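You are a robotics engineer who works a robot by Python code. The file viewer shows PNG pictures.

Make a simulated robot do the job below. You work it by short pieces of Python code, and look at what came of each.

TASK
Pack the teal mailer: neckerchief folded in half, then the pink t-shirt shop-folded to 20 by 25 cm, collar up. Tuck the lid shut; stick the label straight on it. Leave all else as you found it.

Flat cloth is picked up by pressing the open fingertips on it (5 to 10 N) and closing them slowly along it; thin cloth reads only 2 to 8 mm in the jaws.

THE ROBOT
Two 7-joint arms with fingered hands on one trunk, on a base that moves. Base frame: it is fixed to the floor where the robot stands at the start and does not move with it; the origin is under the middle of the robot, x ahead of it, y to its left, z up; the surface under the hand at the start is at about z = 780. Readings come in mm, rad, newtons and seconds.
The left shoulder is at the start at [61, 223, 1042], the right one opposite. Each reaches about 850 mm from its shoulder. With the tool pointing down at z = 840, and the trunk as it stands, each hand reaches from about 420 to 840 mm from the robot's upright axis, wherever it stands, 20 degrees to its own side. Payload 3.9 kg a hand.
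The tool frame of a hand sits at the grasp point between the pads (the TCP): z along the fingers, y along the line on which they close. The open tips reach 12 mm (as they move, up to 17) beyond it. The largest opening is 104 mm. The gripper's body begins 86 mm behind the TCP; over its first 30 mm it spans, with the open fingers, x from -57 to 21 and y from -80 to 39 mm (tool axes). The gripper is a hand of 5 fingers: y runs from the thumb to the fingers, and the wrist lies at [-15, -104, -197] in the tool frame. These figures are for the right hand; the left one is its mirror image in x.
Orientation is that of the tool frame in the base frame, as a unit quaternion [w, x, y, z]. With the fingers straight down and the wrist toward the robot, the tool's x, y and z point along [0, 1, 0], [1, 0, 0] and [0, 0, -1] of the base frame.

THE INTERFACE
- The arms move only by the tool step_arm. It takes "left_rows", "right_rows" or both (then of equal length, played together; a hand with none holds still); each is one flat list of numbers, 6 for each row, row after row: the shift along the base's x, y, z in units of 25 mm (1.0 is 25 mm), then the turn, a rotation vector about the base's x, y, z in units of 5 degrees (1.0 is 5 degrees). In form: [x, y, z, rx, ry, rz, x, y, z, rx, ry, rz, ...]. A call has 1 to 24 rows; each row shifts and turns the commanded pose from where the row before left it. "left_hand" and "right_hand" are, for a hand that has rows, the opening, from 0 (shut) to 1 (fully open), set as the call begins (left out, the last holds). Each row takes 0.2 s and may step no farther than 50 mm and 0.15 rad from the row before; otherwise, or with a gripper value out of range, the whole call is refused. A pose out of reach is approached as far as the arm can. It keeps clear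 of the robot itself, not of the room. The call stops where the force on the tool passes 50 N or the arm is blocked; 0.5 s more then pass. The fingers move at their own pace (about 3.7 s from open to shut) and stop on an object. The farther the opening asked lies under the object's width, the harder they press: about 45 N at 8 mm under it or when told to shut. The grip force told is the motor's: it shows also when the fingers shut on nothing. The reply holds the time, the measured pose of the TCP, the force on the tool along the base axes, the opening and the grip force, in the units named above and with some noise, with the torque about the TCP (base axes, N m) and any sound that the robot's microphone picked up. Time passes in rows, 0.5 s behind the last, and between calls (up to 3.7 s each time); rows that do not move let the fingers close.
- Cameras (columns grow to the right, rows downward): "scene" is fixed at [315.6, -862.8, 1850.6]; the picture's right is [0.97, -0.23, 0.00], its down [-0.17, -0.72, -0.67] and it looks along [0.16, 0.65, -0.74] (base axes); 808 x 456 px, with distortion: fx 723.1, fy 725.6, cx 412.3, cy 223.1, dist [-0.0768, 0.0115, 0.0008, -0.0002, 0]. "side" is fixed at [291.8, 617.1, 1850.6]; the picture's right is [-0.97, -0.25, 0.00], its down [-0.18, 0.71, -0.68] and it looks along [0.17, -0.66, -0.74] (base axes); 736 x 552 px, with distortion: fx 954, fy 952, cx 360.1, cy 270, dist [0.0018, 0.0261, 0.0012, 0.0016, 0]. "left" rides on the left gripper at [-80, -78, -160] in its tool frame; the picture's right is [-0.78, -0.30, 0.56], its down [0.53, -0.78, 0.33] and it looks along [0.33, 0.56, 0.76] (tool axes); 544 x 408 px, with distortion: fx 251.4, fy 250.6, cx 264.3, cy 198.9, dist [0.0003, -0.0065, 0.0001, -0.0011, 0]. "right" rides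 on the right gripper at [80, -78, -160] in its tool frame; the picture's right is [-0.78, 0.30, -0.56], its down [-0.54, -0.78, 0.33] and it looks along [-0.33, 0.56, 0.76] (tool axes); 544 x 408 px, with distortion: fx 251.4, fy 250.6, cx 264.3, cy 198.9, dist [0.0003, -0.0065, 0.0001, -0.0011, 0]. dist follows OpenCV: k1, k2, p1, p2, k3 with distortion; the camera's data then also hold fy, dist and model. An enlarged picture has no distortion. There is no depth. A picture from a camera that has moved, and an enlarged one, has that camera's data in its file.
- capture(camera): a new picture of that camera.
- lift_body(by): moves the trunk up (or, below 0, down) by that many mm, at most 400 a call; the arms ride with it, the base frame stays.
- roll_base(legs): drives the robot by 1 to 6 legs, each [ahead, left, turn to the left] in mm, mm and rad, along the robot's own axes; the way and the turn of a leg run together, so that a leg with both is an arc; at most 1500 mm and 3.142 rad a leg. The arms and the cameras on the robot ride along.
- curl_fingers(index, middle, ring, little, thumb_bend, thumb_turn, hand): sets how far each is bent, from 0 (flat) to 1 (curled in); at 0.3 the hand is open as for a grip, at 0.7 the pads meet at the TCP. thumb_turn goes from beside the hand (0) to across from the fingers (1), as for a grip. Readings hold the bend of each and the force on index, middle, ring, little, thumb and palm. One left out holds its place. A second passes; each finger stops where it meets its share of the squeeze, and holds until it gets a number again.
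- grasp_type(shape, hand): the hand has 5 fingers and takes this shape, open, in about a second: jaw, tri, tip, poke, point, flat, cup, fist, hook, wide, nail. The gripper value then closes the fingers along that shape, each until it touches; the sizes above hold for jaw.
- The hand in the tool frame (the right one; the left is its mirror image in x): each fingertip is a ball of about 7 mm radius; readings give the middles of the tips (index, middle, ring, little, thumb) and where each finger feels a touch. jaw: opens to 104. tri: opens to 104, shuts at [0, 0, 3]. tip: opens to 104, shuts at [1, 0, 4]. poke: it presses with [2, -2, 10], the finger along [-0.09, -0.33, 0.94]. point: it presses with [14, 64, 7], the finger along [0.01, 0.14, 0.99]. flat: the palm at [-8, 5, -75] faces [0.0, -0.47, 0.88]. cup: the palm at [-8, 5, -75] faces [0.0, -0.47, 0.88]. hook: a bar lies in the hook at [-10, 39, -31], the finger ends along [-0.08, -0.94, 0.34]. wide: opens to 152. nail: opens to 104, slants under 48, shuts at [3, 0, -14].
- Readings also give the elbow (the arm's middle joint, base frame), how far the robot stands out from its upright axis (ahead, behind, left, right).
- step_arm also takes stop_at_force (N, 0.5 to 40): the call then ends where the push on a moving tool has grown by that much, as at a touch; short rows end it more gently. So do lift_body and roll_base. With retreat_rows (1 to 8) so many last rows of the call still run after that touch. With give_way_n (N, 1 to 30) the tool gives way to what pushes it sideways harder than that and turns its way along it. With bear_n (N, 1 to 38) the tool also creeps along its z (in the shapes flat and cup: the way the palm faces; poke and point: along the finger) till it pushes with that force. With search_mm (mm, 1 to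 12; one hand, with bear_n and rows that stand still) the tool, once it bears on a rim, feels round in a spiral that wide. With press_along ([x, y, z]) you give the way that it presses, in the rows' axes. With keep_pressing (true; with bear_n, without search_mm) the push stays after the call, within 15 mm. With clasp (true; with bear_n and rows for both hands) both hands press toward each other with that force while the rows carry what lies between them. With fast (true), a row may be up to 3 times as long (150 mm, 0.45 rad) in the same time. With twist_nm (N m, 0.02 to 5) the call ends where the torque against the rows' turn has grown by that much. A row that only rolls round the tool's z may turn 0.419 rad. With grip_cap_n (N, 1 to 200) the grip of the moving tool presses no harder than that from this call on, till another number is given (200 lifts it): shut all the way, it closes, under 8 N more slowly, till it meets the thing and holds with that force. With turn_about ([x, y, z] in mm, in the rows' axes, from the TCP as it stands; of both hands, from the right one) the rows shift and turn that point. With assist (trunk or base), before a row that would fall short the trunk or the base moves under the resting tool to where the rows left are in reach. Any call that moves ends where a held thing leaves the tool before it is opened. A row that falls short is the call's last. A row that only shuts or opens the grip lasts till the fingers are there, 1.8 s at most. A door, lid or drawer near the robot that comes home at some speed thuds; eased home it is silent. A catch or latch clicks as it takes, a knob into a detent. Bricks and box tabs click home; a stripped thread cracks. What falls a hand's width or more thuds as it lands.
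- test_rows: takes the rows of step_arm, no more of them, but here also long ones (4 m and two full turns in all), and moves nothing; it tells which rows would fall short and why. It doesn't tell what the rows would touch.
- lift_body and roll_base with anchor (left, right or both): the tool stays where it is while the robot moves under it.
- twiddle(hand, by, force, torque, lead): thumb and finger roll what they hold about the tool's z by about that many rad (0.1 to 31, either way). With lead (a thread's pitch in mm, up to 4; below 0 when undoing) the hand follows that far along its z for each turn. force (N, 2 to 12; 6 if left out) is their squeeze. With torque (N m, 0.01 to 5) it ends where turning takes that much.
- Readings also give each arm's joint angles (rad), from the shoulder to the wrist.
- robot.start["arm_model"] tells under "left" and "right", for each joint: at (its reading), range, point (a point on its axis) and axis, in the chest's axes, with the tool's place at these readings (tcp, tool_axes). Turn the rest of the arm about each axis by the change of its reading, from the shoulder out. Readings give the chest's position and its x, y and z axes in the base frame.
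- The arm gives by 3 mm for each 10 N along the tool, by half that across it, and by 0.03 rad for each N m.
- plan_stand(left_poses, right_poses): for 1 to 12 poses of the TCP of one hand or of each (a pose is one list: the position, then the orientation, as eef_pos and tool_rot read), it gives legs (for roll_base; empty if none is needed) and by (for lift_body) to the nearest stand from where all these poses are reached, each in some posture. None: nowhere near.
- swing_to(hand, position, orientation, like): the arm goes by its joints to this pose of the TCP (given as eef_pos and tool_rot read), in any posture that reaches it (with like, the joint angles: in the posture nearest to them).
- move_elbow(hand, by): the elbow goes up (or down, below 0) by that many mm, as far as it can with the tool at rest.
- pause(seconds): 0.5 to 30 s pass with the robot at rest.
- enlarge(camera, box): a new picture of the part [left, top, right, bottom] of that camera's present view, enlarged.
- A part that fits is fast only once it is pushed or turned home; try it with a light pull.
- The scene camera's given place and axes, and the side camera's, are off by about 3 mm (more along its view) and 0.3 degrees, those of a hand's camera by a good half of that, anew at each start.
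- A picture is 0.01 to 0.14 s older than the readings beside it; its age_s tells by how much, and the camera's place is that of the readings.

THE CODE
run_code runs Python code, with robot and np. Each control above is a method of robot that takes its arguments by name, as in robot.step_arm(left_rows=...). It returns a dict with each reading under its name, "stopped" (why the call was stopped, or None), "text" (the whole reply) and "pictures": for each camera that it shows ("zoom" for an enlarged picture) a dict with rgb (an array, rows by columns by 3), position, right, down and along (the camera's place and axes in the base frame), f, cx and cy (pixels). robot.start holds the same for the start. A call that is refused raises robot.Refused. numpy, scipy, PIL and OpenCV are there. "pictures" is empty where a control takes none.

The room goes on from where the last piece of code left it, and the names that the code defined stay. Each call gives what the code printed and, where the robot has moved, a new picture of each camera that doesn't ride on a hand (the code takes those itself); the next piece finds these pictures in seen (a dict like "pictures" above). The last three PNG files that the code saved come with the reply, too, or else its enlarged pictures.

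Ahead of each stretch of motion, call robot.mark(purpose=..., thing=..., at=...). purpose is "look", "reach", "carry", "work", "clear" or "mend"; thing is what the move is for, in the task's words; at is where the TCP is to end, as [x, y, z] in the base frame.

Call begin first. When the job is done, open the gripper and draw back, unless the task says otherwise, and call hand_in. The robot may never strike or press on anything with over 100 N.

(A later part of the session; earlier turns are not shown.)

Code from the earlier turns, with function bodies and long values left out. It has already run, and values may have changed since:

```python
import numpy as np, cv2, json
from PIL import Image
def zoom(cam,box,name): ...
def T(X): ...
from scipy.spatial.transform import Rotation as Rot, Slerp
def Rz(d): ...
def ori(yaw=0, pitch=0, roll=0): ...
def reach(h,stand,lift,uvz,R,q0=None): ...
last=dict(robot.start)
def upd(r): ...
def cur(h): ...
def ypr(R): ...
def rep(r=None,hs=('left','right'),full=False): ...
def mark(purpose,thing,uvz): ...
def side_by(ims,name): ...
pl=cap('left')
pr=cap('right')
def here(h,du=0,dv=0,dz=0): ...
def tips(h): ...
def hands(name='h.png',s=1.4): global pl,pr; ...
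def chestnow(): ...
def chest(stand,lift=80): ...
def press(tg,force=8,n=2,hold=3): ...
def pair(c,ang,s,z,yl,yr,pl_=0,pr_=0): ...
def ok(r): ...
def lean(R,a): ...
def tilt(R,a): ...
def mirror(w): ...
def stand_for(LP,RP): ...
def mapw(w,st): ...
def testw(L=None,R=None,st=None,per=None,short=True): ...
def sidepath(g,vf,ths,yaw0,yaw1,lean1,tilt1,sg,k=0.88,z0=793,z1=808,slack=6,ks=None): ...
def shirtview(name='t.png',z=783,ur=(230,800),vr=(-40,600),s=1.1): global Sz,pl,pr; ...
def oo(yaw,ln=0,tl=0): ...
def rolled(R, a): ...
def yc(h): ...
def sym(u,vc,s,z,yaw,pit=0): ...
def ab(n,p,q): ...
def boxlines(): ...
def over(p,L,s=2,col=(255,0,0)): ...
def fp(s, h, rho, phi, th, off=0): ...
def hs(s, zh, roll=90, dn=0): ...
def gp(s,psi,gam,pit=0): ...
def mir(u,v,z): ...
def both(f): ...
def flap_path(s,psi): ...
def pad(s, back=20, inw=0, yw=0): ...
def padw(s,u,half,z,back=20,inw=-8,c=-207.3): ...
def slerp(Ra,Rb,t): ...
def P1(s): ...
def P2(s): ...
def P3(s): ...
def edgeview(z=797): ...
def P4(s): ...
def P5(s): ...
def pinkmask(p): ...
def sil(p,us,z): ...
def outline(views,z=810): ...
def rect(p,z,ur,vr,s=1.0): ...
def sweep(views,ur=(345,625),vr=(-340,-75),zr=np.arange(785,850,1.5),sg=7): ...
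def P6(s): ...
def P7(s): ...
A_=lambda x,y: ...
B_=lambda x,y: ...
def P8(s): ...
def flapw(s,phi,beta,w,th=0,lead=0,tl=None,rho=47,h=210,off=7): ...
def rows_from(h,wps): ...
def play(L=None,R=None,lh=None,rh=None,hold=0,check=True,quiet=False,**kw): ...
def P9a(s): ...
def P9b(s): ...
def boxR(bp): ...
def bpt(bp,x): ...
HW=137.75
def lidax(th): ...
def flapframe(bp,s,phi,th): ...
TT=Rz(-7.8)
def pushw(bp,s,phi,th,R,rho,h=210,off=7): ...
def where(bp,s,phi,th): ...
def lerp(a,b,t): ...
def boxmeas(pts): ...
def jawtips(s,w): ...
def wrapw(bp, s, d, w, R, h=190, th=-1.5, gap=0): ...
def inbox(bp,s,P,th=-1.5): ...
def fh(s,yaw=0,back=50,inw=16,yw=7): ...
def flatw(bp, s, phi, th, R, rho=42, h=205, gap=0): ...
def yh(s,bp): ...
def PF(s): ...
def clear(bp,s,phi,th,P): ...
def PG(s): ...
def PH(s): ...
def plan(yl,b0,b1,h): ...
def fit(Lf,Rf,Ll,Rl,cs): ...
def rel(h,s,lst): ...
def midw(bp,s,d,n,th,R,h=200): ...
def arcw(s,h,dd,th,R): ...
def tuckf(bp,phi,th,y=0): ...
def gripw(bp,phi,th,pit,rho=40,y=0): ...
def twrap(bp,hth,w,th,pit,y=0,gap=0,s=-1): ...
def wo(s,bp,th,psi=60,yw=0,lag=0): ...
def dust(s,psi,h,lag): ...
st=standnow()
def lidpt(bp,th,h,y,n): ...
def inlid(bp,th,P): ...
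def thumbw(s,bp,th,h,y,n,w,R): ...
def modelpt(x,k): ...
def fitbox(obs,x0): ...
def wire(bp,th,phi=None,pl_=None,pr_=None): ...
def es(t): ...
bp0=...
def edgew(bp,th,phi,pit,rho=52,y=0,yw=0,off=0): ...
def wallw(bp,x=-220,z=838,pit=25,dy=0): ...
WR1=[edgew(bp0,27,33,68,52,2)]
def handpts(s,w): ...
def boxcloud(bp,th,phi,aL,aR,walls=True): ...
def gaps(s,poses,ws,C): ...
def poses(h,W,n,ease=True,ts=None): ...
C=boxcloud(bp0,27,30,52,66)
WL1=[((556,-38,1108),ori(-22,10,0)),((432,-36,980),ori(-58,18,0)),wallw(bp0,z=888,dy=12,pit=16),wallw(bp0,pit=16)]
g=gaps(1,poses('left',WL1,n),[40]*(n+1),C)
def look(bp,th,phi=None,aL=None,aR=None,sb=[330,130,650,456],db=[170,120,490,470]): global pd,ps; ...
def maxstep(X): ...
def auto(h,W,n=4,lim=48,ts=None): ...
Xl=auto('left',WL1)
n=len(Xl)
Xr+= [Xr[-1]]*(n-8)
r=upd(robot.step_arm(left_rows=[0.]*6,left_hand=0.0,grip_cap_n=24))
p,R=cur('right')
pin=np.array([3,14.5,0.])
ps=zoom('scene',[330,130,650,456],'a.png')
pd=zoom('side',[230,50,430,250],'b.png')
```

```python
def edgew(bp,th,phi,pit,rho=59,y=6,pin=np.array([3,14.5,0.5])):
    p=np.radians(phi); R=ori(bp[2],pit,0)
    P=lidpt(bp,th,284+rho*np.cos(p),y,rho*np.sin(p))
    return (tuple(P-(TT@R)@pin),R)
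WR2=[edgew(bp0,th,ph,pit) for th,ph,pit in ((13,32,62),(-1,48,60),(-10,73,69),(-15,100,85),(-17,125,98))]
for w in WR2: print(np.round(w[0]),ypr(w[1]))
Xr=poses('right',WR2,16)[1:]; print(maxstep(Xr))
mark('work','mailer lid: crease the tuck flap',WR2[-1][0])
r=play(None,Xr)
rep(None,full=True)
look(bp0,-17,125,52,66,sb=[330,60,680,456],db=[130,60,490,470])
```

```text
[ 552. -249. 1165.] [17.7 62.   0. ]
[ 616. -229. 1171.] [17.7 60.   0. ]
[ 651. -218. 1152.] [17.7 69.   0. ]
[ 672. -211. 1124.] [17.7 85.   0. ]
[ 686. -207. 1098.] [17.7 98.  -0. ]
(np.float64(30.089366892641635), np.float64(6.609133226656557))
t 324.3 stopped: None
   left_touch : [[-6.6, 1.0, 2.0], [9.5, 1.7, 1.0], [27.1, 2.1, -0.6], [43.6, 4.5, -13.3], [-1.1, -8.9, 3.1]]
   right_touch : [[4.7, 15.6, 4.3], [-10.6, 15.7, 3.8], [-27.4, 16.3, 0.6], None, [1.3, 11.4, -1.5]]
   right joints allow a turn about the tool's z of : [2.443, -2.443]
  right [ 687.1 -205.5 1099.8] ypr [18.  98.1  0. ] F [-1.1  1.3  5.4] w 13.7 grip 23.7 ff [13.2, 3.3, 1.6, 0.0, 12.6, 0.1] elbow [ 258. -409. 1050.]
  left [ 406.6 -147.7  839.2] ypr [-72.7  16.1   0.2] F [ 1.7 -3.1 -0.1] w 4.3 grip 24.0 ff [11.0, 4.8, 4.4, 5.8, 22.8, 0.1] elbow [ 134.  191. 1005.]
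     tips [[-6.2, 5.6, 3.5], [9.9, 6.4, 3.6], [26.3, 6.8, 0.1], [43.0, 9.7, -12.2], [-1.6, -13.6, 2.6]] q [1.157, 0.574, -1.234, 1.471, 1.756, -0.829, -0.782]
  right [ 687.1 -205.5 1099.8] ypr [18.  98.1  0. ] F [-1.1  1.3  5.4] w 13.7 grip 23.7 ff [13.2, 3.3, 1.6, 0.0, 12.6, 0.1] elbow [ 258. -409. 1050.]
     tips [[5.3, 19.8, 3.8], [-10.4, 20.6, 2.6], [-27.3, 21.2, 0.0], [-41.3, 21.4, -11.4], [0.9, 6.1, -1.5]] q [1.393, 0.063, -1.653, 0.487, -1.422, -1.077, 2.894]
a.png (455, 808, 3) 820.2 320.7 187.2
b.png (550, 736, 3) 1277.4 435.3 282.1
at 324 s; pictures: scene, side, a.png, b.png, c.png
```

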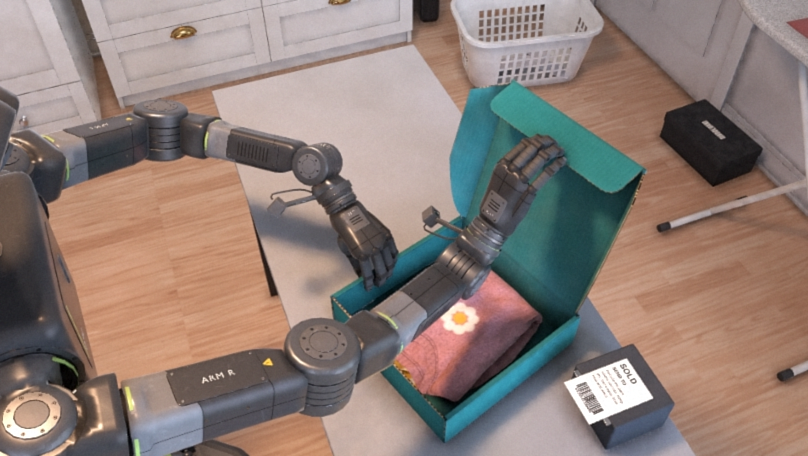

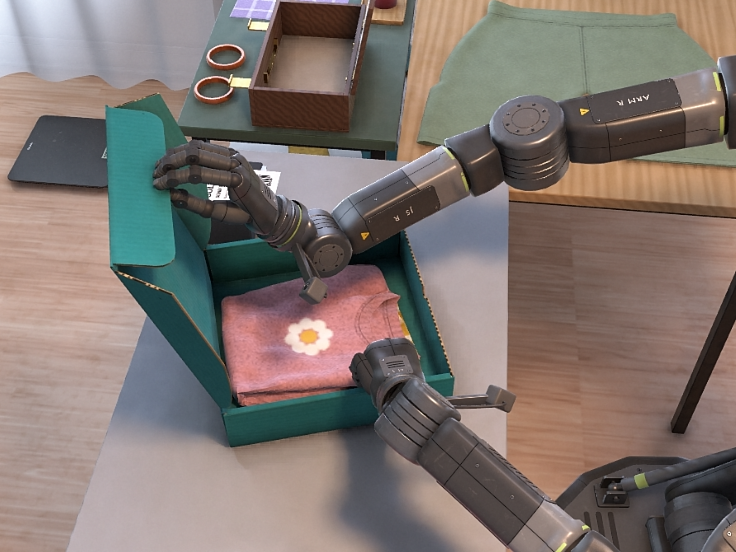

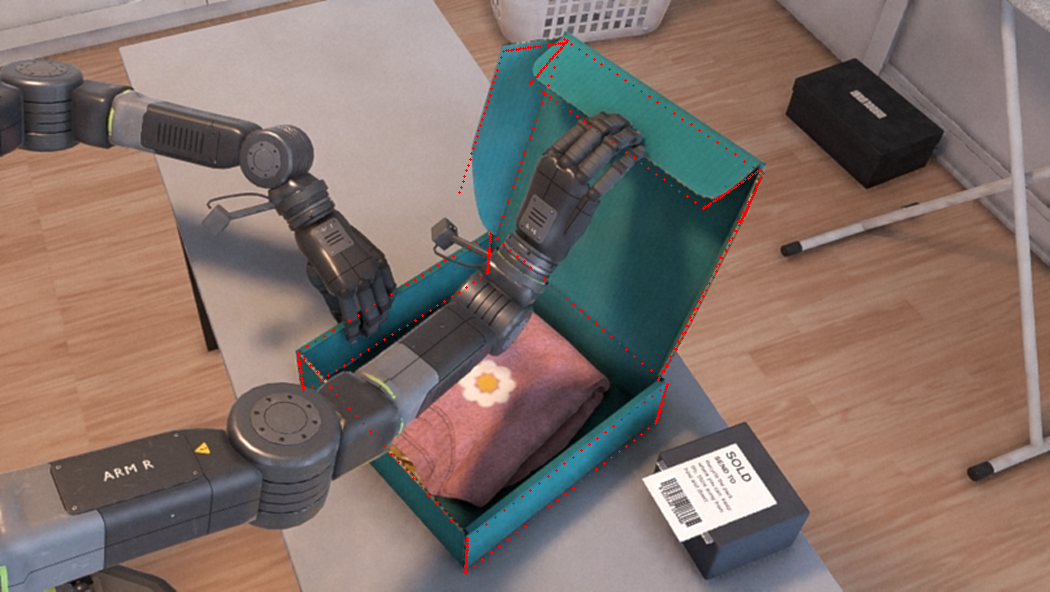

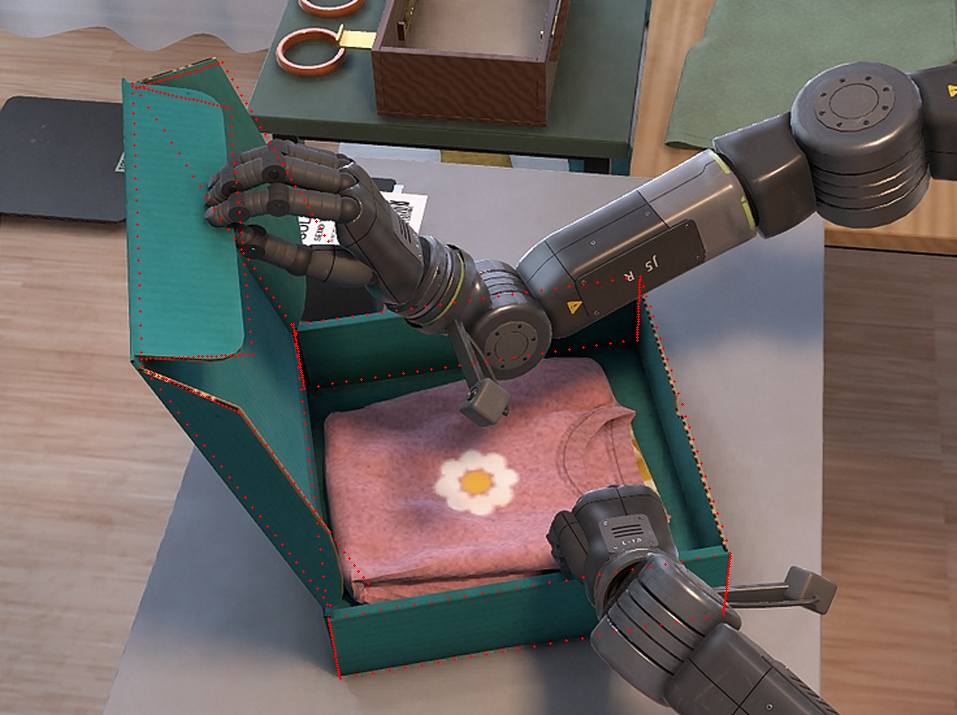

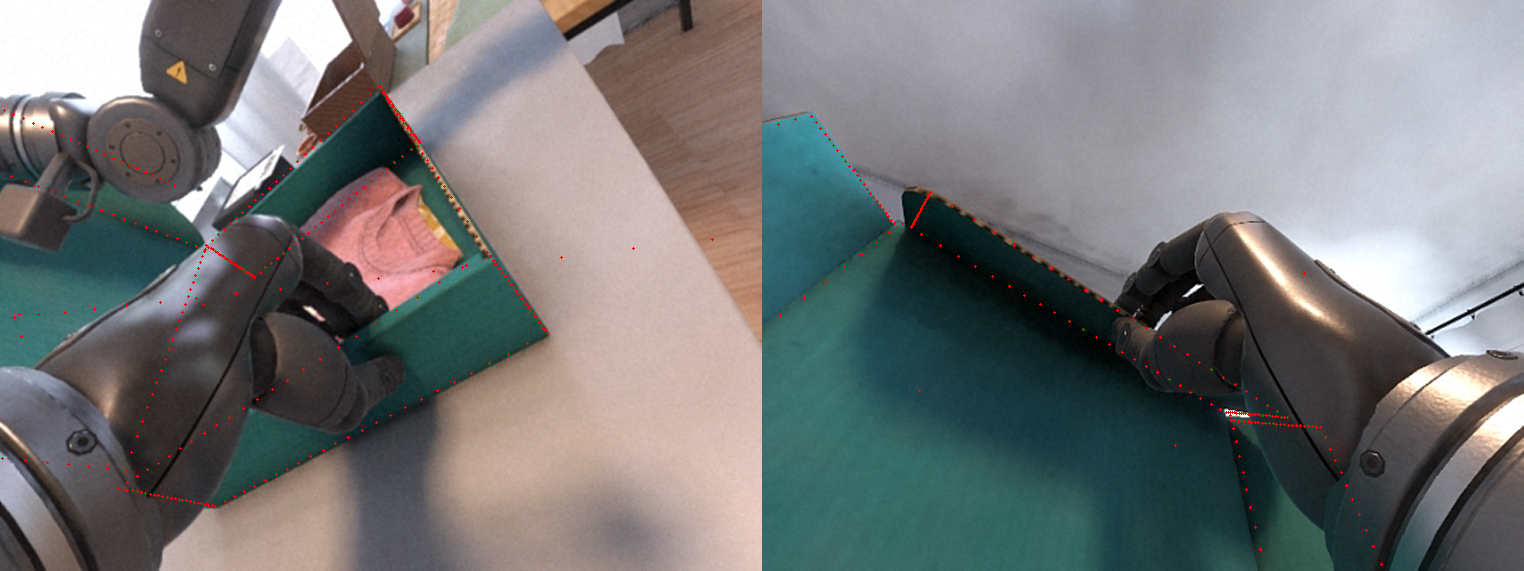

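```python
bp1=(635,-207,0)
def chk(h,W,q=None,stand=None,lift=80):
    q=np.array(last[h+'_joint angles']) if q is None else q
    for w in W:
        q,ep,er,pts=reach(h,stand or st,lift,w[0],w[1],q); print(' ',h,np.round(w[0]),q.round(2),round(ep,1),round(er,1),'elbow',pts[3].round(),'wrist',pts[5].round())
    return q
for s,h in ((1,'left'),(-1,'right')):
    W=[wrapw(bp1,s,d,35,wo(s,bp1,th,45,-3,lag),185,th) for d,th,lag in ((-55,0,0),(-30,18,8),(6,20,10),(6,45,20),(6,68,30))]
    q=chk(h,W,np.array([1.2,0.6,-1.3,1.5,1.0,-0.9,0.]))
    if s==1:
        for yw in (0,-20,-35):
            print('top',yw); chk(h,[thumbw(1,bp1,th,hh,-10,36,48,ori(yw,28,0)) for th,hh in ((68,325),(78,282))],q)
    else:
        for yw,pit in ((0,10),(20,15),(40,20),(60,20)):
            print('stop',yw,pit); chk(h,[((660,-220,840),ori(yw,pit,0))],q)
```

```text
left [ 619.  -14. 1046.] [ 1.72  0.1  -0.9   0.07  1.77 -1.16 -0.16] 37.2 5.4 elbow [ 219.   56. 1166.] wrist [ 516.  115. 1191.]
  left [ 564.  -39. 1029.] [ 1.65  0.14 -0.86  0.07  1.83 -1.14 -0.3 ] 46.1 6.4 elbow [ 219.   68. 1142.] wrist [ 514.  137. 1145.]
  left [ 560.  -75. 1026.] [ 1.65  0.08 -0.88  0.07  1.84 -1.1  -0.26] 53.7 7.3 elbow [ 222.   49. 1141.] wrist [ 521.  101. 1143.]
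  left [503. -75. 978.] [ 1.48  0.13 -0.72  0.07  2.04 -1.1  -0.75] 105.2 14.3 elbow [ 217.   67. 1088.] wrist [ 509.  134. 1040.]
  left [472. -75. 920.] [ 1.24  0.15 -0.51  0.07  2.28 -1.15 -1.32] 117.7 16.0 elbow [ 198.   74. 1015.] wrist [468. 145. 899.]
top 0
  left [ 347. -217.  965.] [ 1.76 -0.36 -1.4   0.07  1.31 -1.13  0.3 ] 239.5 32.6 elbow [ 206.  -98. 1165.] wrist [ 497. -179. 1196.]
  left [ 379. -217.  900.] [ 1.55 -0.36 -1.48  0.07  1.25 -0.83  0.36] 229.0 26.7 elbow [ 207.  -99. 1099.] wrist [ 498. -179. 1071.]
top -20
  left [ 345. -226.  965.] [ 1.73 -0.36 -1.57  0.07  1.83 -1.04 -0.18] 228.4 31.0 elbow [ 208.  -99. 1154.] wrist [ 499. -179. 1178.]
  left [ 377. -226.  900.] [ 1.53 -0.36 -1.57  0.07  1.79 -0.76 -0.25] 216.1 25.4 elbow [ 206.  -99. 1093.] wrist [ 497. -180. 1059.]
top -35
  left [ 342. -232.  965.] [ 1.68 -0.35 -1.2   0.07  1.73 -1.08 -0.55] 215.0 29.1 elbow [ 209.  -94. 1146.] wrist [ 502. -172. 1157.]
  left [ 374. -232.  900.] [ 1.47 -0.29 -1.16  0.07  1.87 -0.87 -0.84] 198.1 24.3 elbow [ 212.  -75. 1082.] wrist [ 505. -135. 1032.]
  right [ 619. -400. 1046.] [ 1.49  0.63 -0.93  0.82  1.67 -1.07  0.34] 0.0 0.0 elbow [ 231. -590. 1097.] wrist [ 522. -556. 1175.]
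  right [ 564. -375. 1029.] [ 1.28  0.86 -0.94  1.37  1.56 -0.8   0.57] 0.2 0.0 elbow [ 181. -652. 1059.] wrist [ 447. -531. 1139.]
  right [ 560. -339. 1026.] [ 1.3   0.82 -0.98  1.42  1.46 -0.77  0.69] 0.0 0.0 elbow [ 189. -642. 1058.] wrist [ 442. -495. 1136.]
  right [ 503. -339.  978.] [ 1.01  1.   -0.96  1.78  1.04 -0.4   0.94] 0.0 0.0 elbow [ 129. -688. 1025.] wrist [ 361. -495. 1054.]
  right [ 472. -339.  920.] [ 0.58  0.94 -0.7   1.84  0.5  -0.17  1.09] 0.1 0.0 elbow [  79. -682.  957.] wrist [ 317. -495.  962.]
stop 0 10
  right [ 660 -220  840] [ 1.37 -0.07 -1.07  0.4   0.47 -0.82  0.73] 0.1 0.0 elbow [ 252. -368. 1048.] wrist [ 523. -235. 1016.]
stop 20 15
  right [ 660 -220  840] [ 1.38  0.13 -1.36  0.61  0.96 -0.58  0.41] 0.0 0.0 elbow [ 260. -431. 1045.] wrist [ 522. -286. 1004.]
stop 40 20
  right [ 660 -220  840] [ 1.59  0.05 -2.53  0.42  0.34  0.39  1.94] 0.2 0.0 elbow [ 267. -412. 1093.] wrist [ 542. -338.  990.]
stop 60 20
  right [ 660 -220  840] [ 1.58  0.09 -2.5   0.37  0.44  0.71  1.64] 35.5 1.8 elbow [ 268. -424. 1092.] wrist [ 551. -366.  999.]
at 324 s; pictures: none, as the robot has not moved
```

```python
s,h=1,'left'
W=[wallw(bp1,pit=16)]+[wrapw(bp1,s,d,35,wo(s,bp1,th,45,yw,lag),185,th) for d,th,lag,yw in ((-55,20,8,-3),(-55,0,0,-3),)]
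q=chk(h,W)
W=[wallw(bp1,pit=16)]+[wrapw(bp1,s,d,35,wo(s,bp1,th,45,-3,lag),185,th) for d,th,lag in ((-30,18,8),(6,20,10),(6,45,20),(6,68,30))]
q=chk(h,W)
for yw in (0,-20,-35):
    print('top',yw); chk(h,[thumbw(1,bp1,th,hh,-10,36,48,ori(yw,28,0)) for th,hh in ((68,325),(78,282))],q)
```

```text
  left [415. -64. 838.] [ 1.2   0.55 -1.14  1.12  2.04 -1.26 -1.34] 0.0 0.0 elbow [ 143.  188. 1010.] wrist [430.  91. 999.]
  left [ 559.  -14. 1026.] [ 1.51  0.66 -1.28  1.11  1.96 -0.7   0.21] 0.0 0.0 elbow [ 146.  217. 1096.] wrist [ 438.  142. 1132.]
  left [ 619.  -14. 1046.] [ 1.72  0.1  -1.22  0.07  2.08 -1.16 -0.16] 40.3 5.3 elbow [ 220.   53. 1159.] wrist [ 517.  111. 1183.]
  left [415. -64. 838.] [ 1.2   0.55 -1.14  1.12  2.04 -1.26 -1.34] 0.0 0.0 elbow [ 143.  188. 1010.] wrist [430.  91. 999.]
  left [ 564.  -39. 1029.] [ 1.54  0.6  -1.32  1.08  1.93 -0.71  0.29] 0.0 0.0 elbow [ 159.  202. 1103.] wrist [ 447.  117. 1139.]
  left [ 560.  -75. 1026.] [ 1.56  0.58 -1.38  1.15  1.86 -0.64  0.41] 0.0 0.0 elbow [ 164.  196. 1107.] wrist [ 442.   81. 1136.]
  left [503. -75. 978.] [ 1.45  0.8  -1.51  1.56  1.47 -0.19  0.67] 0.1 0.0 elbow [ 111.  250. 1082.] wrist [ 361.   81. 1054.]
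  left [472. -75. 920.] [ 0.97  0.81 -1.14  1.65  0.99 -0.05  0.69] 0.0 0.0 elbow [ 65. 248. 985.] wrist [317.  81. 962.]
top 0
  left [ 347. -217.  965.] [ 0.78  0.02 -0.97  2.14 -0.29 -1.79  0.8 ] 0.0 0.0 elbow [118.  17. 885.] wrist [ 162. -202. 1090.]
  left [ 379. -217.  900.] [ 0.7   0.09 -1.01  1.99 -0.33 -1.56  0.9 ] 0.2 0.0 elbow [ 95.  38. 868.] wrist [ 194. -202. 1025.]
top -20
  left [ 345. -226.  965.] [ 0.85  0.23 -0.95  2.2   0.11 -1.51  0.75] 0.0 0.0 elbow [124.  86. 906.] wrist [ 177. -149. 1090.]
  left [ 377. -226.  900.] [ 0.76  0.27 -0.99  2.05  0.03 -1.26  0.76] 0.2 0.0 elbow [ 99.  98. 887.] wrist [ 208. -149. 1025.]
top -35
  left [ 342. -232.  965.] [ 0.95  0.39 -0.97  2.18  0.41 -1.23  0.66] 0.2 0.0 elbow [128. 138. 937.] wrist [ 199. -114. 1090.]
  left [ 374. -232.  900.] [ 0.85  0.4  -1.02  2.02  0.33 -1.01  0.62] 0.2 0.0 elbow [107. 140. 914.] wrist [ 231. -114. 1025.]
at 324 s; pictures: none, as the robot has not moved
```

```python
bp1=(622,-207,0)
def wpose(bp,s,d,th,pit,yw,w=42,h=185,n=42,psi=45):
    R=wo(s,bp,pit,psi,yw,0)
    return thumbw(s,bp,th,h,s*(HW-d),n,w,R)
pin2=np.array([3,22,0.5])
WR=[edgew(bp0,-11,98,88,pin=pin2),edgew(bp0,-2,62,72,pin=pin2),((545,-262,1172),ori(16,60,10)),((500,-420,1120),slerp(ori(16,60,10),wo(-1,bp1,14,45,0),0.6)),wpose(bp1,-1,-85,0,14,0)]
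tsR=[3,6,9,16,22]
n=22
Xr=poses('right',WR,n,False,tsR)[1:]
# the left turns the mailer in rows 7..17
c0=np.array(here('left')[0]); c1=bpt(bp1,Rz(-bp0[2])@(c0-np.array([bp0[0],bp0[1],0]))); RL0=cur('left')[1]
fr=[es((i+1-7)/10) for i in range(n)]
Xl=[(tuple(c0+(c1-c0)*f),Rz((bp1[2]-bp0[2]-1)*f)@RL0) for f in fr]
print(c1,maxstep(Xr))
g=[]
for i,(x,f) in enumerate(zip(Xr,fr)):
    b=tuple(np.array(bp0)+(np.array(bp1)-np.array(bp0))*f)
    g.append(gaps(-1,[x],[42],boxcloud(b,-1,65,52,66))[0] if i>=5 else None)
print(g)
r=robot.test_rows(left_rows=rows_from('left',Xl),right_rows=rows_from('right',Xr)); print(r['text'])
print(np.round([x[0] for x in Xr]))
chk('left',[Xl[-1],wpose(bp1,1,-58,0,14,0),wpose(bp1,1,-31,19,14,-4),wpose(bp1,1,2,19,14,-10)])
```

```text
[401.83196422 -62.88455391 839.2       ] (np.float64(32.211488633715796), np.float64(5.333333333333333))
[None, None, None, None, None, (2, 12), (3, 4), (25, 4), (41, 4), (47, 4), (51, 4), (53, 4), (55, 0), (63, 4), (63, 0), (60, 0), (52, 0), (45, 0), (40, 0), (42, 0), (51, 16), (53, 16)]
every row is in reach
left fingertips at the last pose, as now bent (base frame): [[401.0, -15.0, 837.0], [418.0, -14.0, 837.0], [434.0, -12.0, 841.0], [450.0, -9.0, 853.0], [404.0, 4.0, 833.0]]
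right fingertips at the last pose, as now bent (base frame): [[679.0, -339.0, 1056.0], [685.0, -349.0, 1045.0], [688.0, -362.0, 1036.0], [691.0, -381.0, 1034.0], [667.0, -346.0, 1053.0]]
[[ 677. -209. 1105.]
 [ 665. -213. 1111.]
 [ 654. -217. 1119.]
 [ 641. -221. 1129.]
 [ 628. -225. 1141.]
 [ 613. -230. 1152.]
 [ 590. -238. 1161.]
 [ 563. -248. 1169.]
 [ 545. -262. 1172.]
 [ 536. -282. 1170.]
 [ 527. -309. 1165.]
 [ 519. -340. 1158.]
 [ 511. -369. 1149.]
 [ 505. -395. 1140.]
 [ 501. -413. 1130.]
 [ 500. -420. 1120.]
 [ 504. -420. 1111.]
 [ 516. -422. 1100.]
 [ 533. -424. 1089.]
 [ 555. -427. 1078.]
 [ 580. -429. 1066.]
 [ 608. -432. 1053.]]
  left [402. -63. 839.] [ 1.18  0.59 -1.14  1.18  2.04 -1.26 -1.33] 0.0 0.0 elbow [ 136.  196. 1008.] wrist [ 420.   92. 1000.]
  left [ 607.   -9. 1053.] [ 1.57  0.5  -1.26  0.82  2.01 -0.74  0.1 ] 0.1 0.0 elbow [ 177.  176. 1111.] wrist [ 475.  141. 1153.]
  left [ 550.  -38. 1029.] [ 1.53  0.67 -1.33  1.2   1.93 -0.62  0.27] 0.0 0.0 elbow [ 144.  220. 1100.] wrist [ 428.  119. 1131.]
  left [ 549.  -74. 1029.] [ 1.53  0.58 -1.31  1.13  1.97 -0.69  0.17] 0.0 0.0 elbow [ 162.  197. 1099.] wrist [ 444.   92. 1136.]
at 324 s; pictures: scene, side
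```

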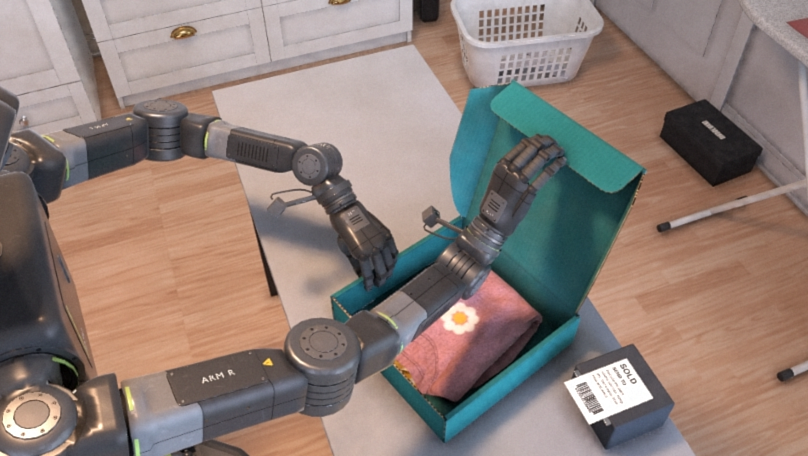

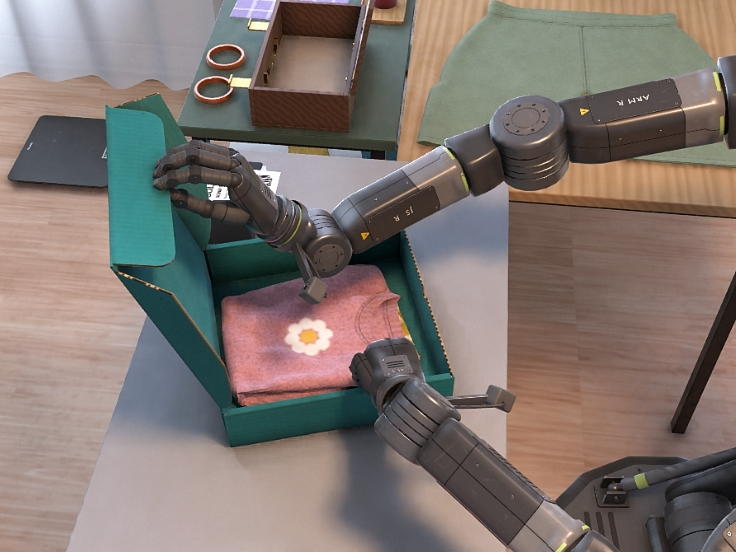

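```python
WR[3]=((520,-405,1118),WR[3][1])
dense=poses('right',WR,440,False,[3,6,9,15,20])
tt=np.r_[np.arange(1,17),16.95,17.85,18.65,19.3,19.78,20.0]
Xr=[dense[int(round(t/20*440))] for t in tt]
g=[]
for i,(x,f) in enumerate(zip(Xr,fr)):
    b=tuple(np.array(bp0)+(np.array(bp1)-np.array(bp0))*f)
    g.append(gaps(-1,[x],[42],boxcloud(b,-1,65,52,66))[0][0] if i>=7 else 99)
print(g,maxstep(Xr))
if min(g)>15:
    mark('mend','teal mailer (set it straight again)',Xl[-1][0])
    r=play(Xl,Xr,rh=42/104)
    look(bp1,-1,65,52,66,sb=[300,60,650,456],db=[150,60,510,490])
```

```text
[99, 99, 99, 99, 99, 99, 99, 27, 41, 43, 43, 42, 43, 43, 39, 33, 31, 37, 47, 49, 51, 53] (np.float64(32.54903992439717), np.float64(5.333333333333335))
t 329.0 stopped: None
   left_touch : [[-3.3, 3.9, 2.0], [11.0, 0.8, 1.4], [26.1, 0.1, -2.5], [42.2, 1.4, -13.8], [0.5, -7.0, 2.9]]
   left joints allow a turn about the tool's z of : [1.745, -4.014]
   right joints allow a turn about the tool's z of : [1.571, -0.873]
  left [402.5 -64.  838.3] ypr [-91.3  15.9   0.2] F [-0.2 -0.4  0.1] w 3.6 grip 23.9 ff [13.0, 5.8, 3.4, 0.5, 23.1, 0.0] elbow [ 132.  194. 1007.]
  right [ 607.7 -433.6 1049.5] ypr [13.4 18.8 43.2] F [-0.4  0.3  0.3] w 41.4 grip 0.1 ff [0.0, 0.1, 0.0, 0.0, 0.0, 0.0] elbow [ 182. -665. 1135.]
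a.png (455, 808, 3) 822.1 331.0 187.2
b.png (550, 736, 3) 1218.2 406.6 269.0
at 329 s; pictures: scene, side, a.png, b.png, c.png
```

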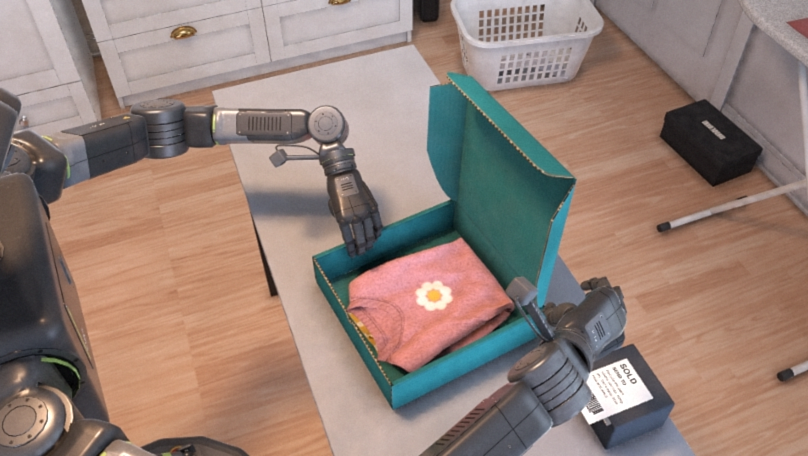

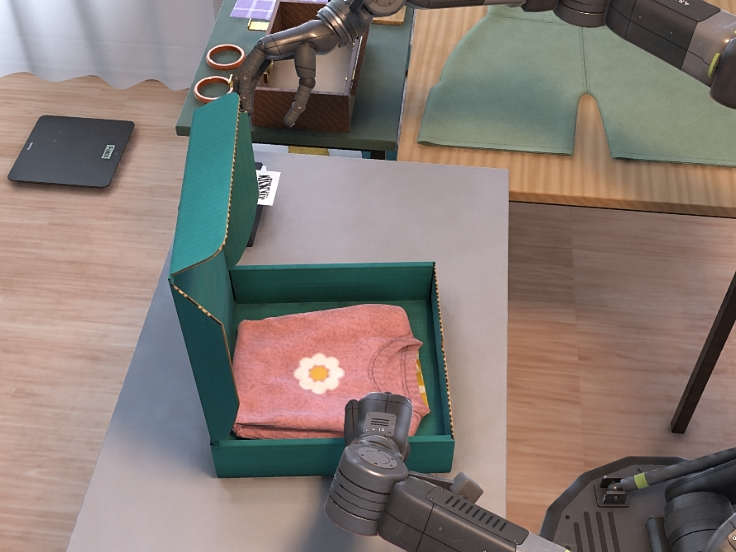

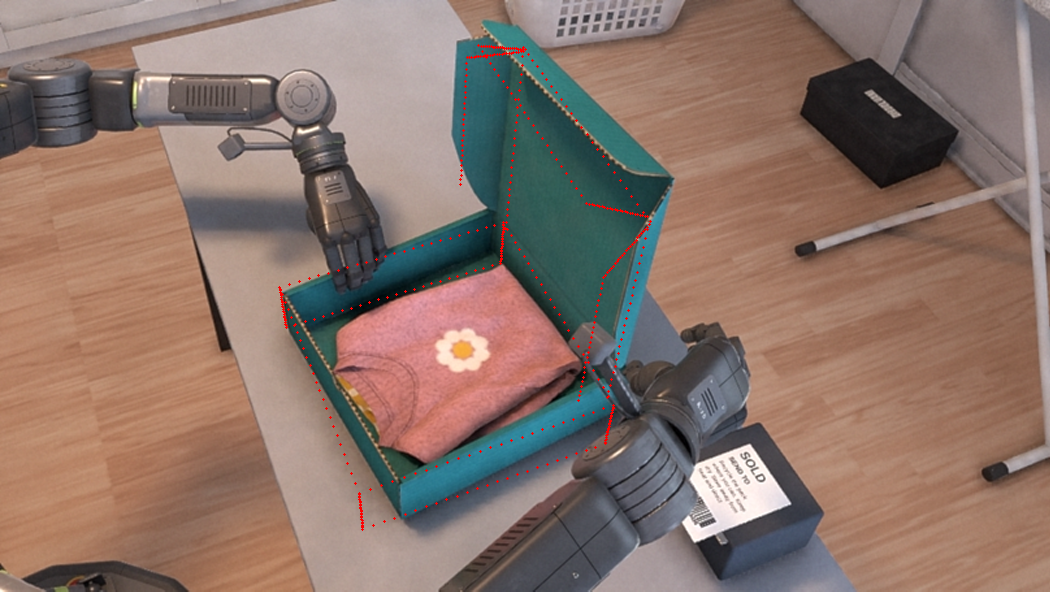

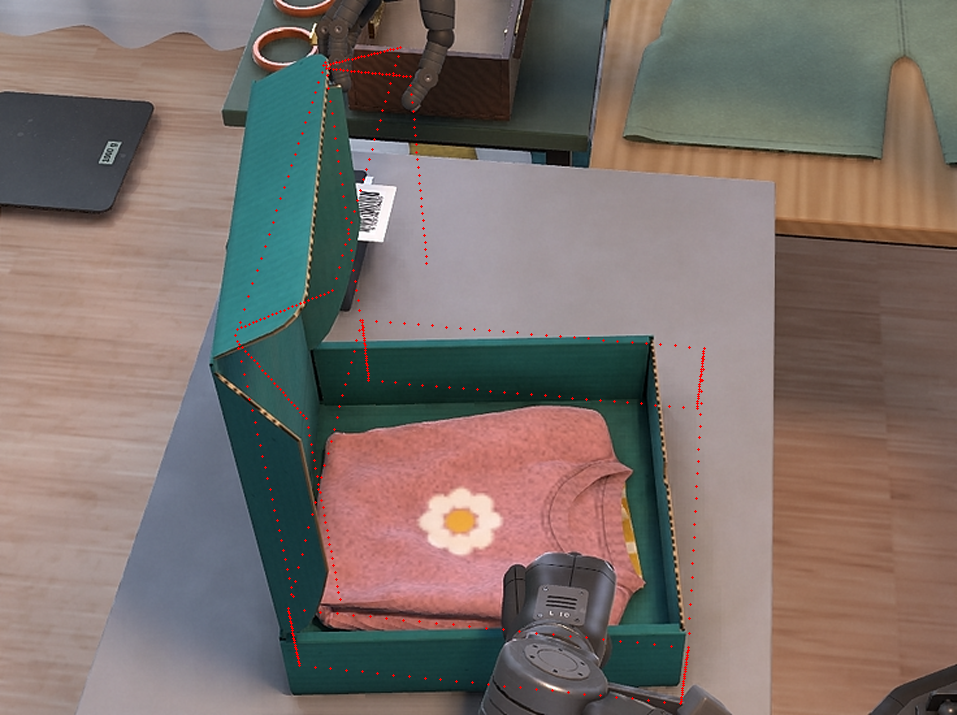

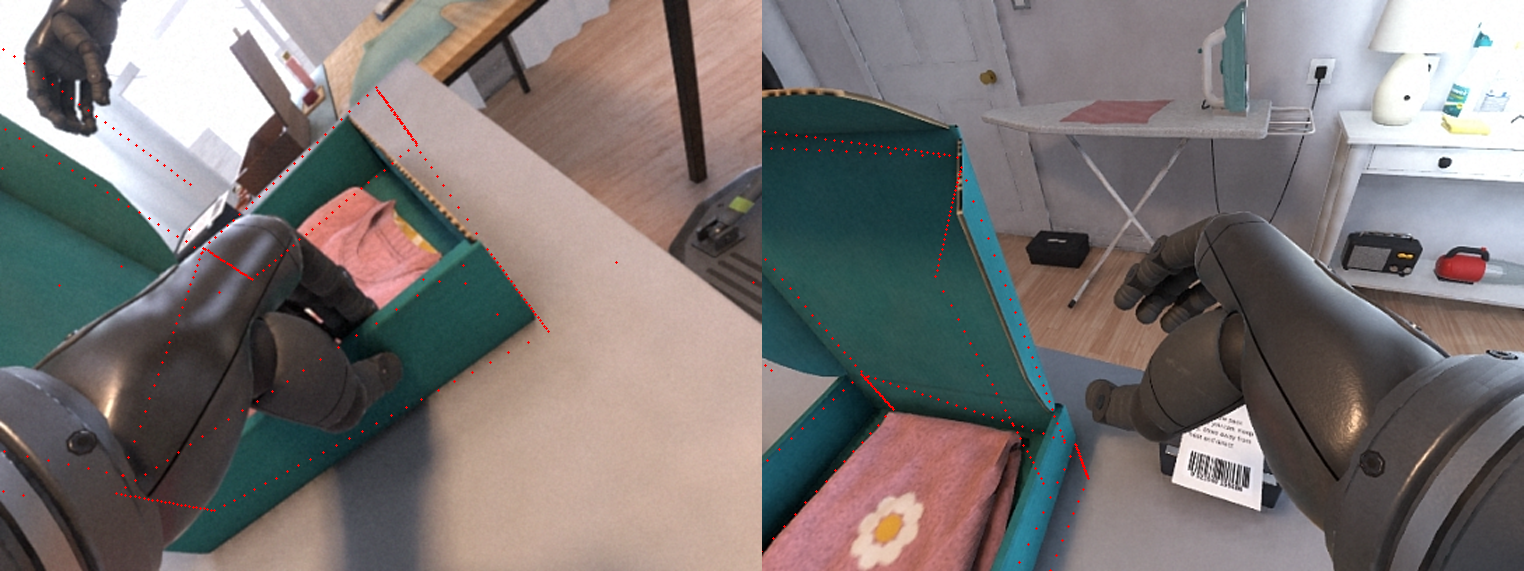

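```python
S=lambda x,y:(x/1.3,y/1.3); H=lambda x,y:((x-762)/1.4,y/1.4)
ps=zoom('scene',[300,60,650,456],'a.png'); pd=zoom('side',[150,60,510,490],'b.png')
obs=[(pd,'RLt',S(279,640)),(pd,'RLb',S(292,694)),(pd,'FLt',S(686,631)),(pd,'FLb',S(681,685)),(pd,'FRt',S(654,337)),(ps,'FRt',S(402,485)),(ps,'FRb',S(403,517)),(ps,'FLt',S(282,291)),(pd,'LL',S(213,361)),(ps,'LR',S(672,179)),(pr,'LR',H(959,129))]
bp0,th0=fitbox(obs,[648,-187,8,0])
L=wire(bp0,th0,55,52,66)
Image.fromarray(over(ps,L,1.5)).save('a.png'); Image.fromarray(over(pd,L,1.5)).save('b.png')
side_by([over(pl,L,1.4),over(pr,L,1.4)],'c.png')
print('centre',bpt(bp0,[-146,0,0]))
```

```text
a.png (455, 808, 3) 822.1 331.0 187.2
b.png (550, 736, 3) 1218.2 406.6 269.0
bp [ 641.9 -177.9    7.8] th -1.9 res [ 0.6  0.5 -0.3  2.1 -0.5  1.1 -2.4  2.8 -0.1 -1.2 -0.9  1.3 -0.5  4.7  1.5  1.8  1.4  6.7  0.8  5.2  3.8  0.5]
centre [ 497.25978479 -197.77120255    0.        ]
at 329 s; pictures: a.png, b.png, c.png
```

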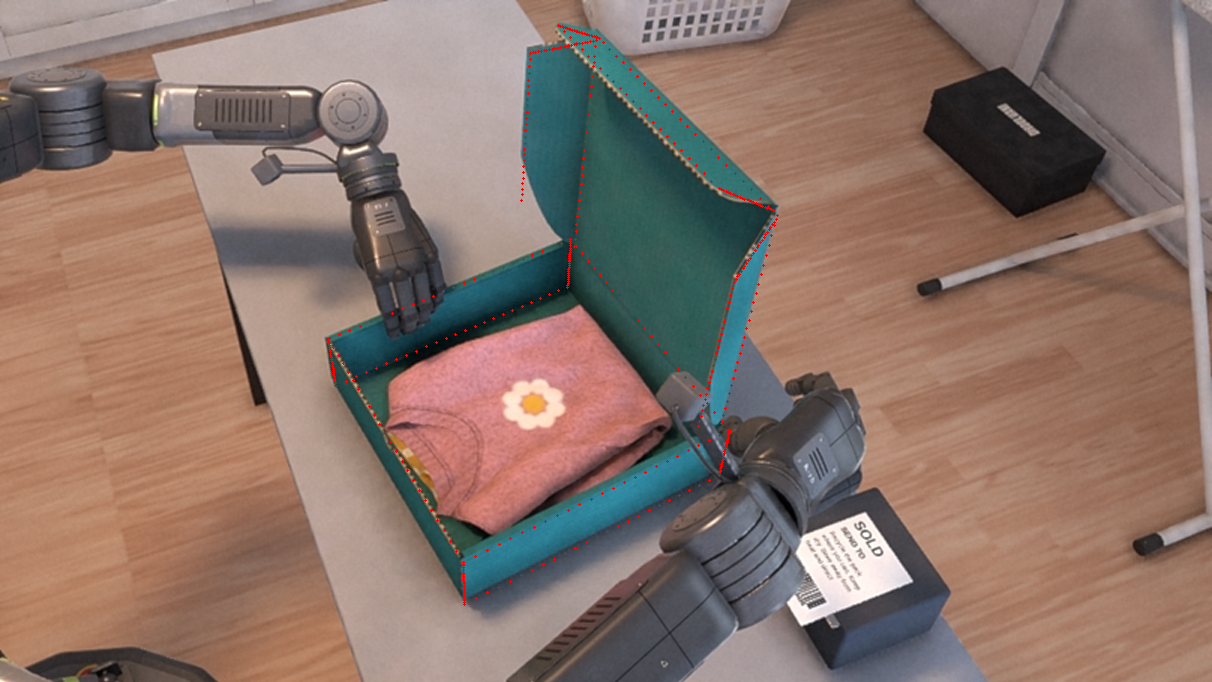

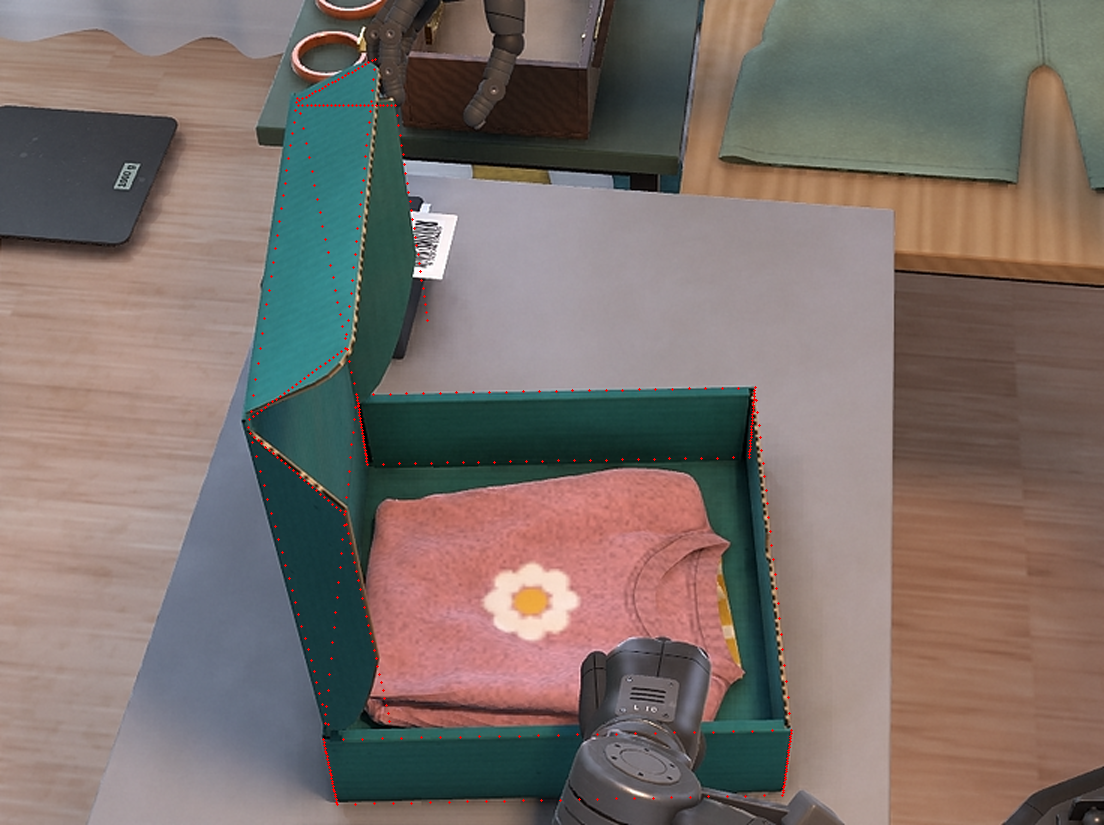

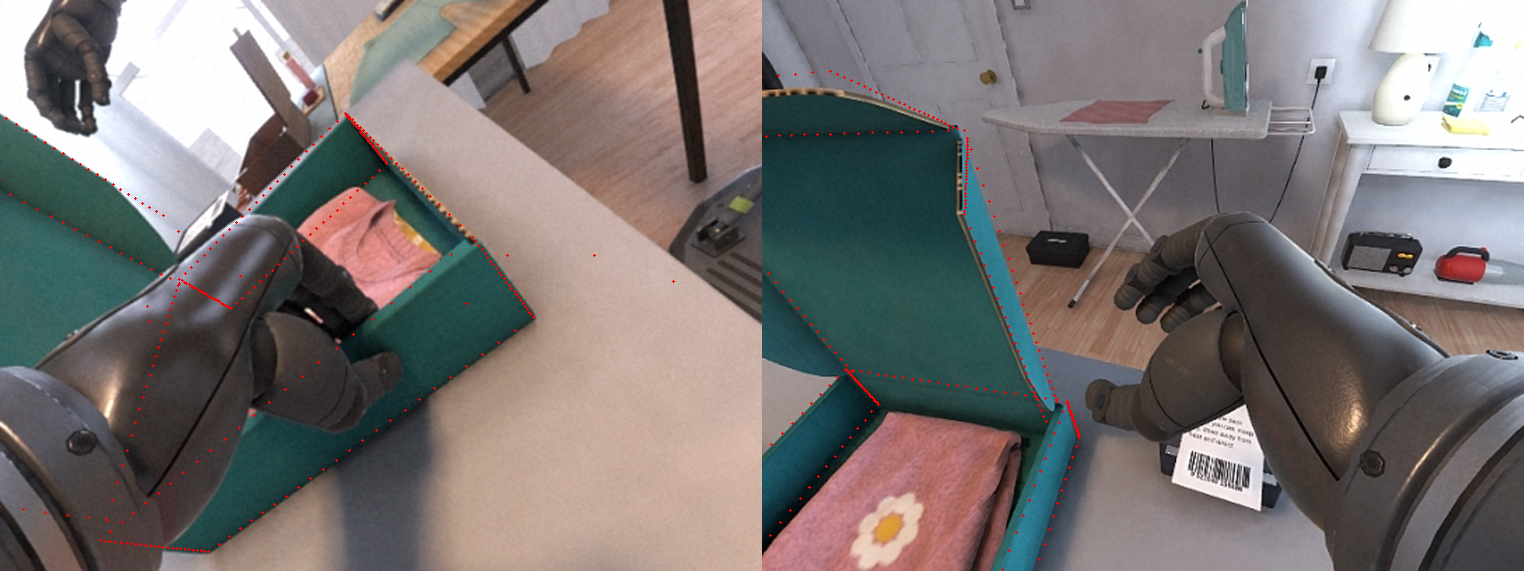

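```python
th0=-1.9
C=boxcloud(bp0,th0,57,52,66)
PL=wpose(bp0,1,-55,th0,14,2,n=46); PR=wpose(bp0,-1,-38,th0,14,0,n=46)
p0=here('left')
WL=[(tuple(np.array(p0[0])+[0,2,10]),p0[1]),(tuple(np.array(p0[0])+[22,22,70]),slerp(p0[1],PL[1],0.15)),(tuple(np.array(PL[0])+[-70,48,-35]),slerp(p0[1],PL[1],0.75)),(tuple(np.array(PL[0])+[-12,24,0]),slerp(p0[1],PL[1],0.97)),PL]
ts=[3,6,12,15.5,18]
Xl=poses('left',WL,19,True,ts)[1:]
Xr=poses('right',[(tuple(np.array(PR[0])+[-8,-28,0]),slerp(cur('right')[1],PR[1],0.7)),PR],19)[1:]
print(maxstep(Xl),maxstep(Xr),np.round(PL[0]),np.round(PR[0]))
gl=gaps(1,Xl,[min(42,5+5.6*(i+1)) for i in range(19)],C); gr=gaps(-1,Xr,[42]*19,C); print(gl); print(gr)
r=robot.test_rows(left_rows=rows_from('left',Xl),right_rows=rows_from('right',Xr)); print(r['text'][:400])
```

```text
(np.float64(56.09919785522782), np.float64(14.693781178518174)) (np.float64(7.6720271115267265), np.float64(0.6559132035037435)) [ 603.   14. 1054.] [ 654. -355. 1054.]
[(-4, 0), (-2, 0), (0, 0), (3, 0), (5, 0), (7, 0), (31, 4), (60, 4), (49, 14), (56, 8), (54, 0), (49, 0), (46, 0), (43, 16), (32, 16), (25, 16), (18, 16), (13, 16), (9, 16)]
[(73, 0), (71, 0), (70, 0), (68, 0), (66, 0), (64, 0), (60, 16), (54, 16), (48, 16), (41, 16), (35, 16), (29, 16), (24, 16), (19, 16), (16, 16), (13, 16), (11, 16), (10, 16), (9, 16)]
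every row is in reach
left fingertips at the last pose, as now bent (base frame): [[603.0, 94.0, 1056.0], [601.0, 103.0, 1046.0], [598.0, 117.0, 1037.0], [593.0, 136.0, 1036.0], [584.0, 91.0, 1050.0]]
right fingertips at the last pose, as now bent (base frame): [[720.0, -249.0, 1063.0], [726.0, -260.0, 1051.0], [733.0, -273.0, 1043.0], [740.0, -291.0, 1042.0], [669.0, -269.0, 1045.0]]
at 329 s; pictures: scene, side
```

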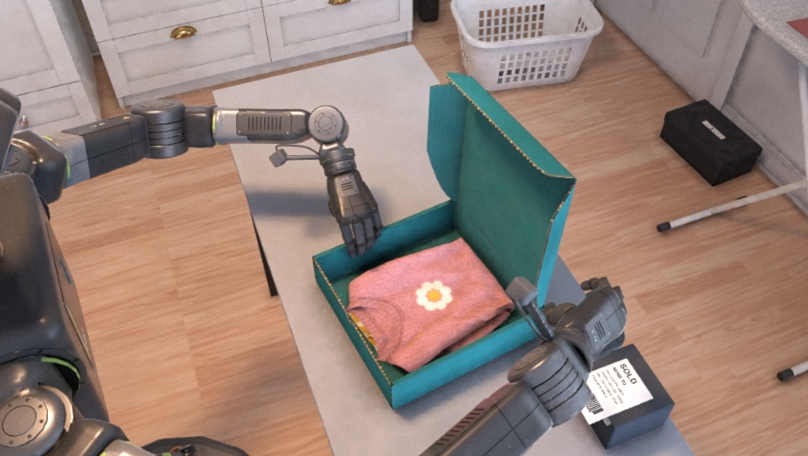

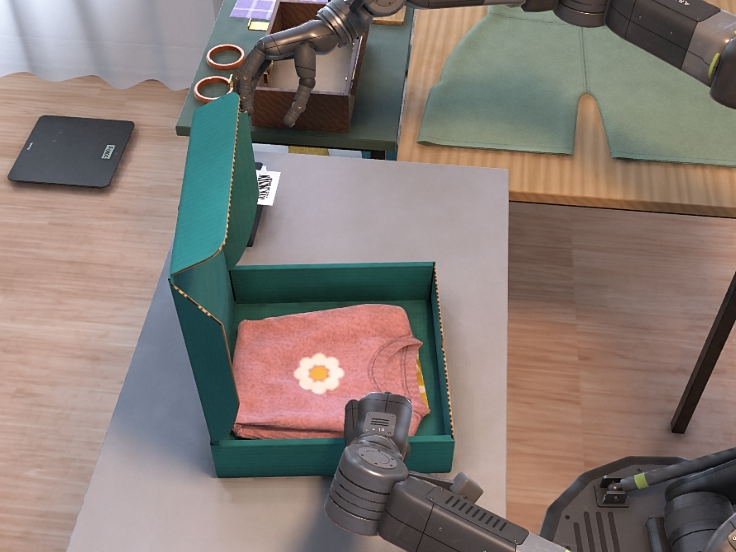

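```python
WL=[(tuple(np.array(p0[0])+[0,1,3]),p0[1]),(tuple(np.array(p0[0])+[10,14,55]),slerp(p0[1],PL[1],0.13)),(tuple(np.array(PL[0])+[-80,45,-45]),slerp(p0[1],PL[1],0.62)),(tuple(np.array(PL[0])+[-14,26,-2]),slerp(p0[1],PL[1],0.94)),PL]
n=22
Xl=poses('left',WL,n,False,[2,6,13,18,22])[1:]
Xr=poses('right',[(tuple(np.array(PR[0])+[-8,-28,0]),slerp(cur('right')[1],PR[1],0.7)),PR],n)[1:]
print(maxstep(Xl),maxstep(Xr))
gl=gaps(1,Xl,[min(42,5+5.6*(i+1)) for i in range(n)],C); print(gl)
if maxstep(Xl)[1]<8.4 and min(x[0] for x in gl[5:])>6:
    mark('reach','mailer lid: side flaps',PL[0])
    r=play(Xl,Xr,lh=42/104)
    look(bp0,th0,57,52,66,sb=[300,60,650,456],db=[100,40,510,490])
    print(inbox(bp0,1,tips('left'),th0).tolist(),inbox(bp0,-1,tips('right'),th0).tolist())
```

```text
(np.float64(34.77010209936121), np.float64(6.797268586771627)) (np.float64(6.615889962809199), np.float64(0.5645577752653379))
[(-5, 0), (-3, 0), (1, 12), (0, 0), (14, 4), (30, 4), (46, 4), (64, 4), (57, 14), (52, 14), (58, 8), (57, 0), (51, 0), (44, 0), (40, 0), (41, 0), (46, 0), (40, 16), (33, 16), (25, 16), (17, 16), (9, 16)]
t 334.0 stopped: None
   left joints allow a turn about the tool's z of : [0.873, -1.396]
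   right joints allow a turn about the tool's z of : [1.047, -0.349]
  left [ 602.7   15.5 1054.9] ypr [ -3.8  20.  -44. ] F [-0.2 -0.4 -1.3] w 41.4 grip 0.1 ff [0.0, 0.0, 0.0, 0.0, 0.0, 0.1] elbow [ 149.  213. 1122.]
  right [ 653.7 -354.9 1054.7] ypr [21.5 19.4 43. ] F [-0.4  0.6 -0.1] w 41.4 grip 0.1 ff [0.0, 0.1, 0.0, 0.0, 0.0, 0.0] elbow [ 242. -574. 1131.]
a.png (455, 808, 3) 822.1 331.0 187.2
b.png (550, 736, 3) 1164.0 435.4 281.6
[[204, -53, -8], [192, -66, -10], [185, -80, -14], [181, -100, -14], [186, -56, 46]] [[204, -31, -7], [192, -44, -11], [186, -58, -14], [184, -78, -17], [185, -37, 46]]
at 334 s; pictures: scene, side, a.png, b.png, c.png
```

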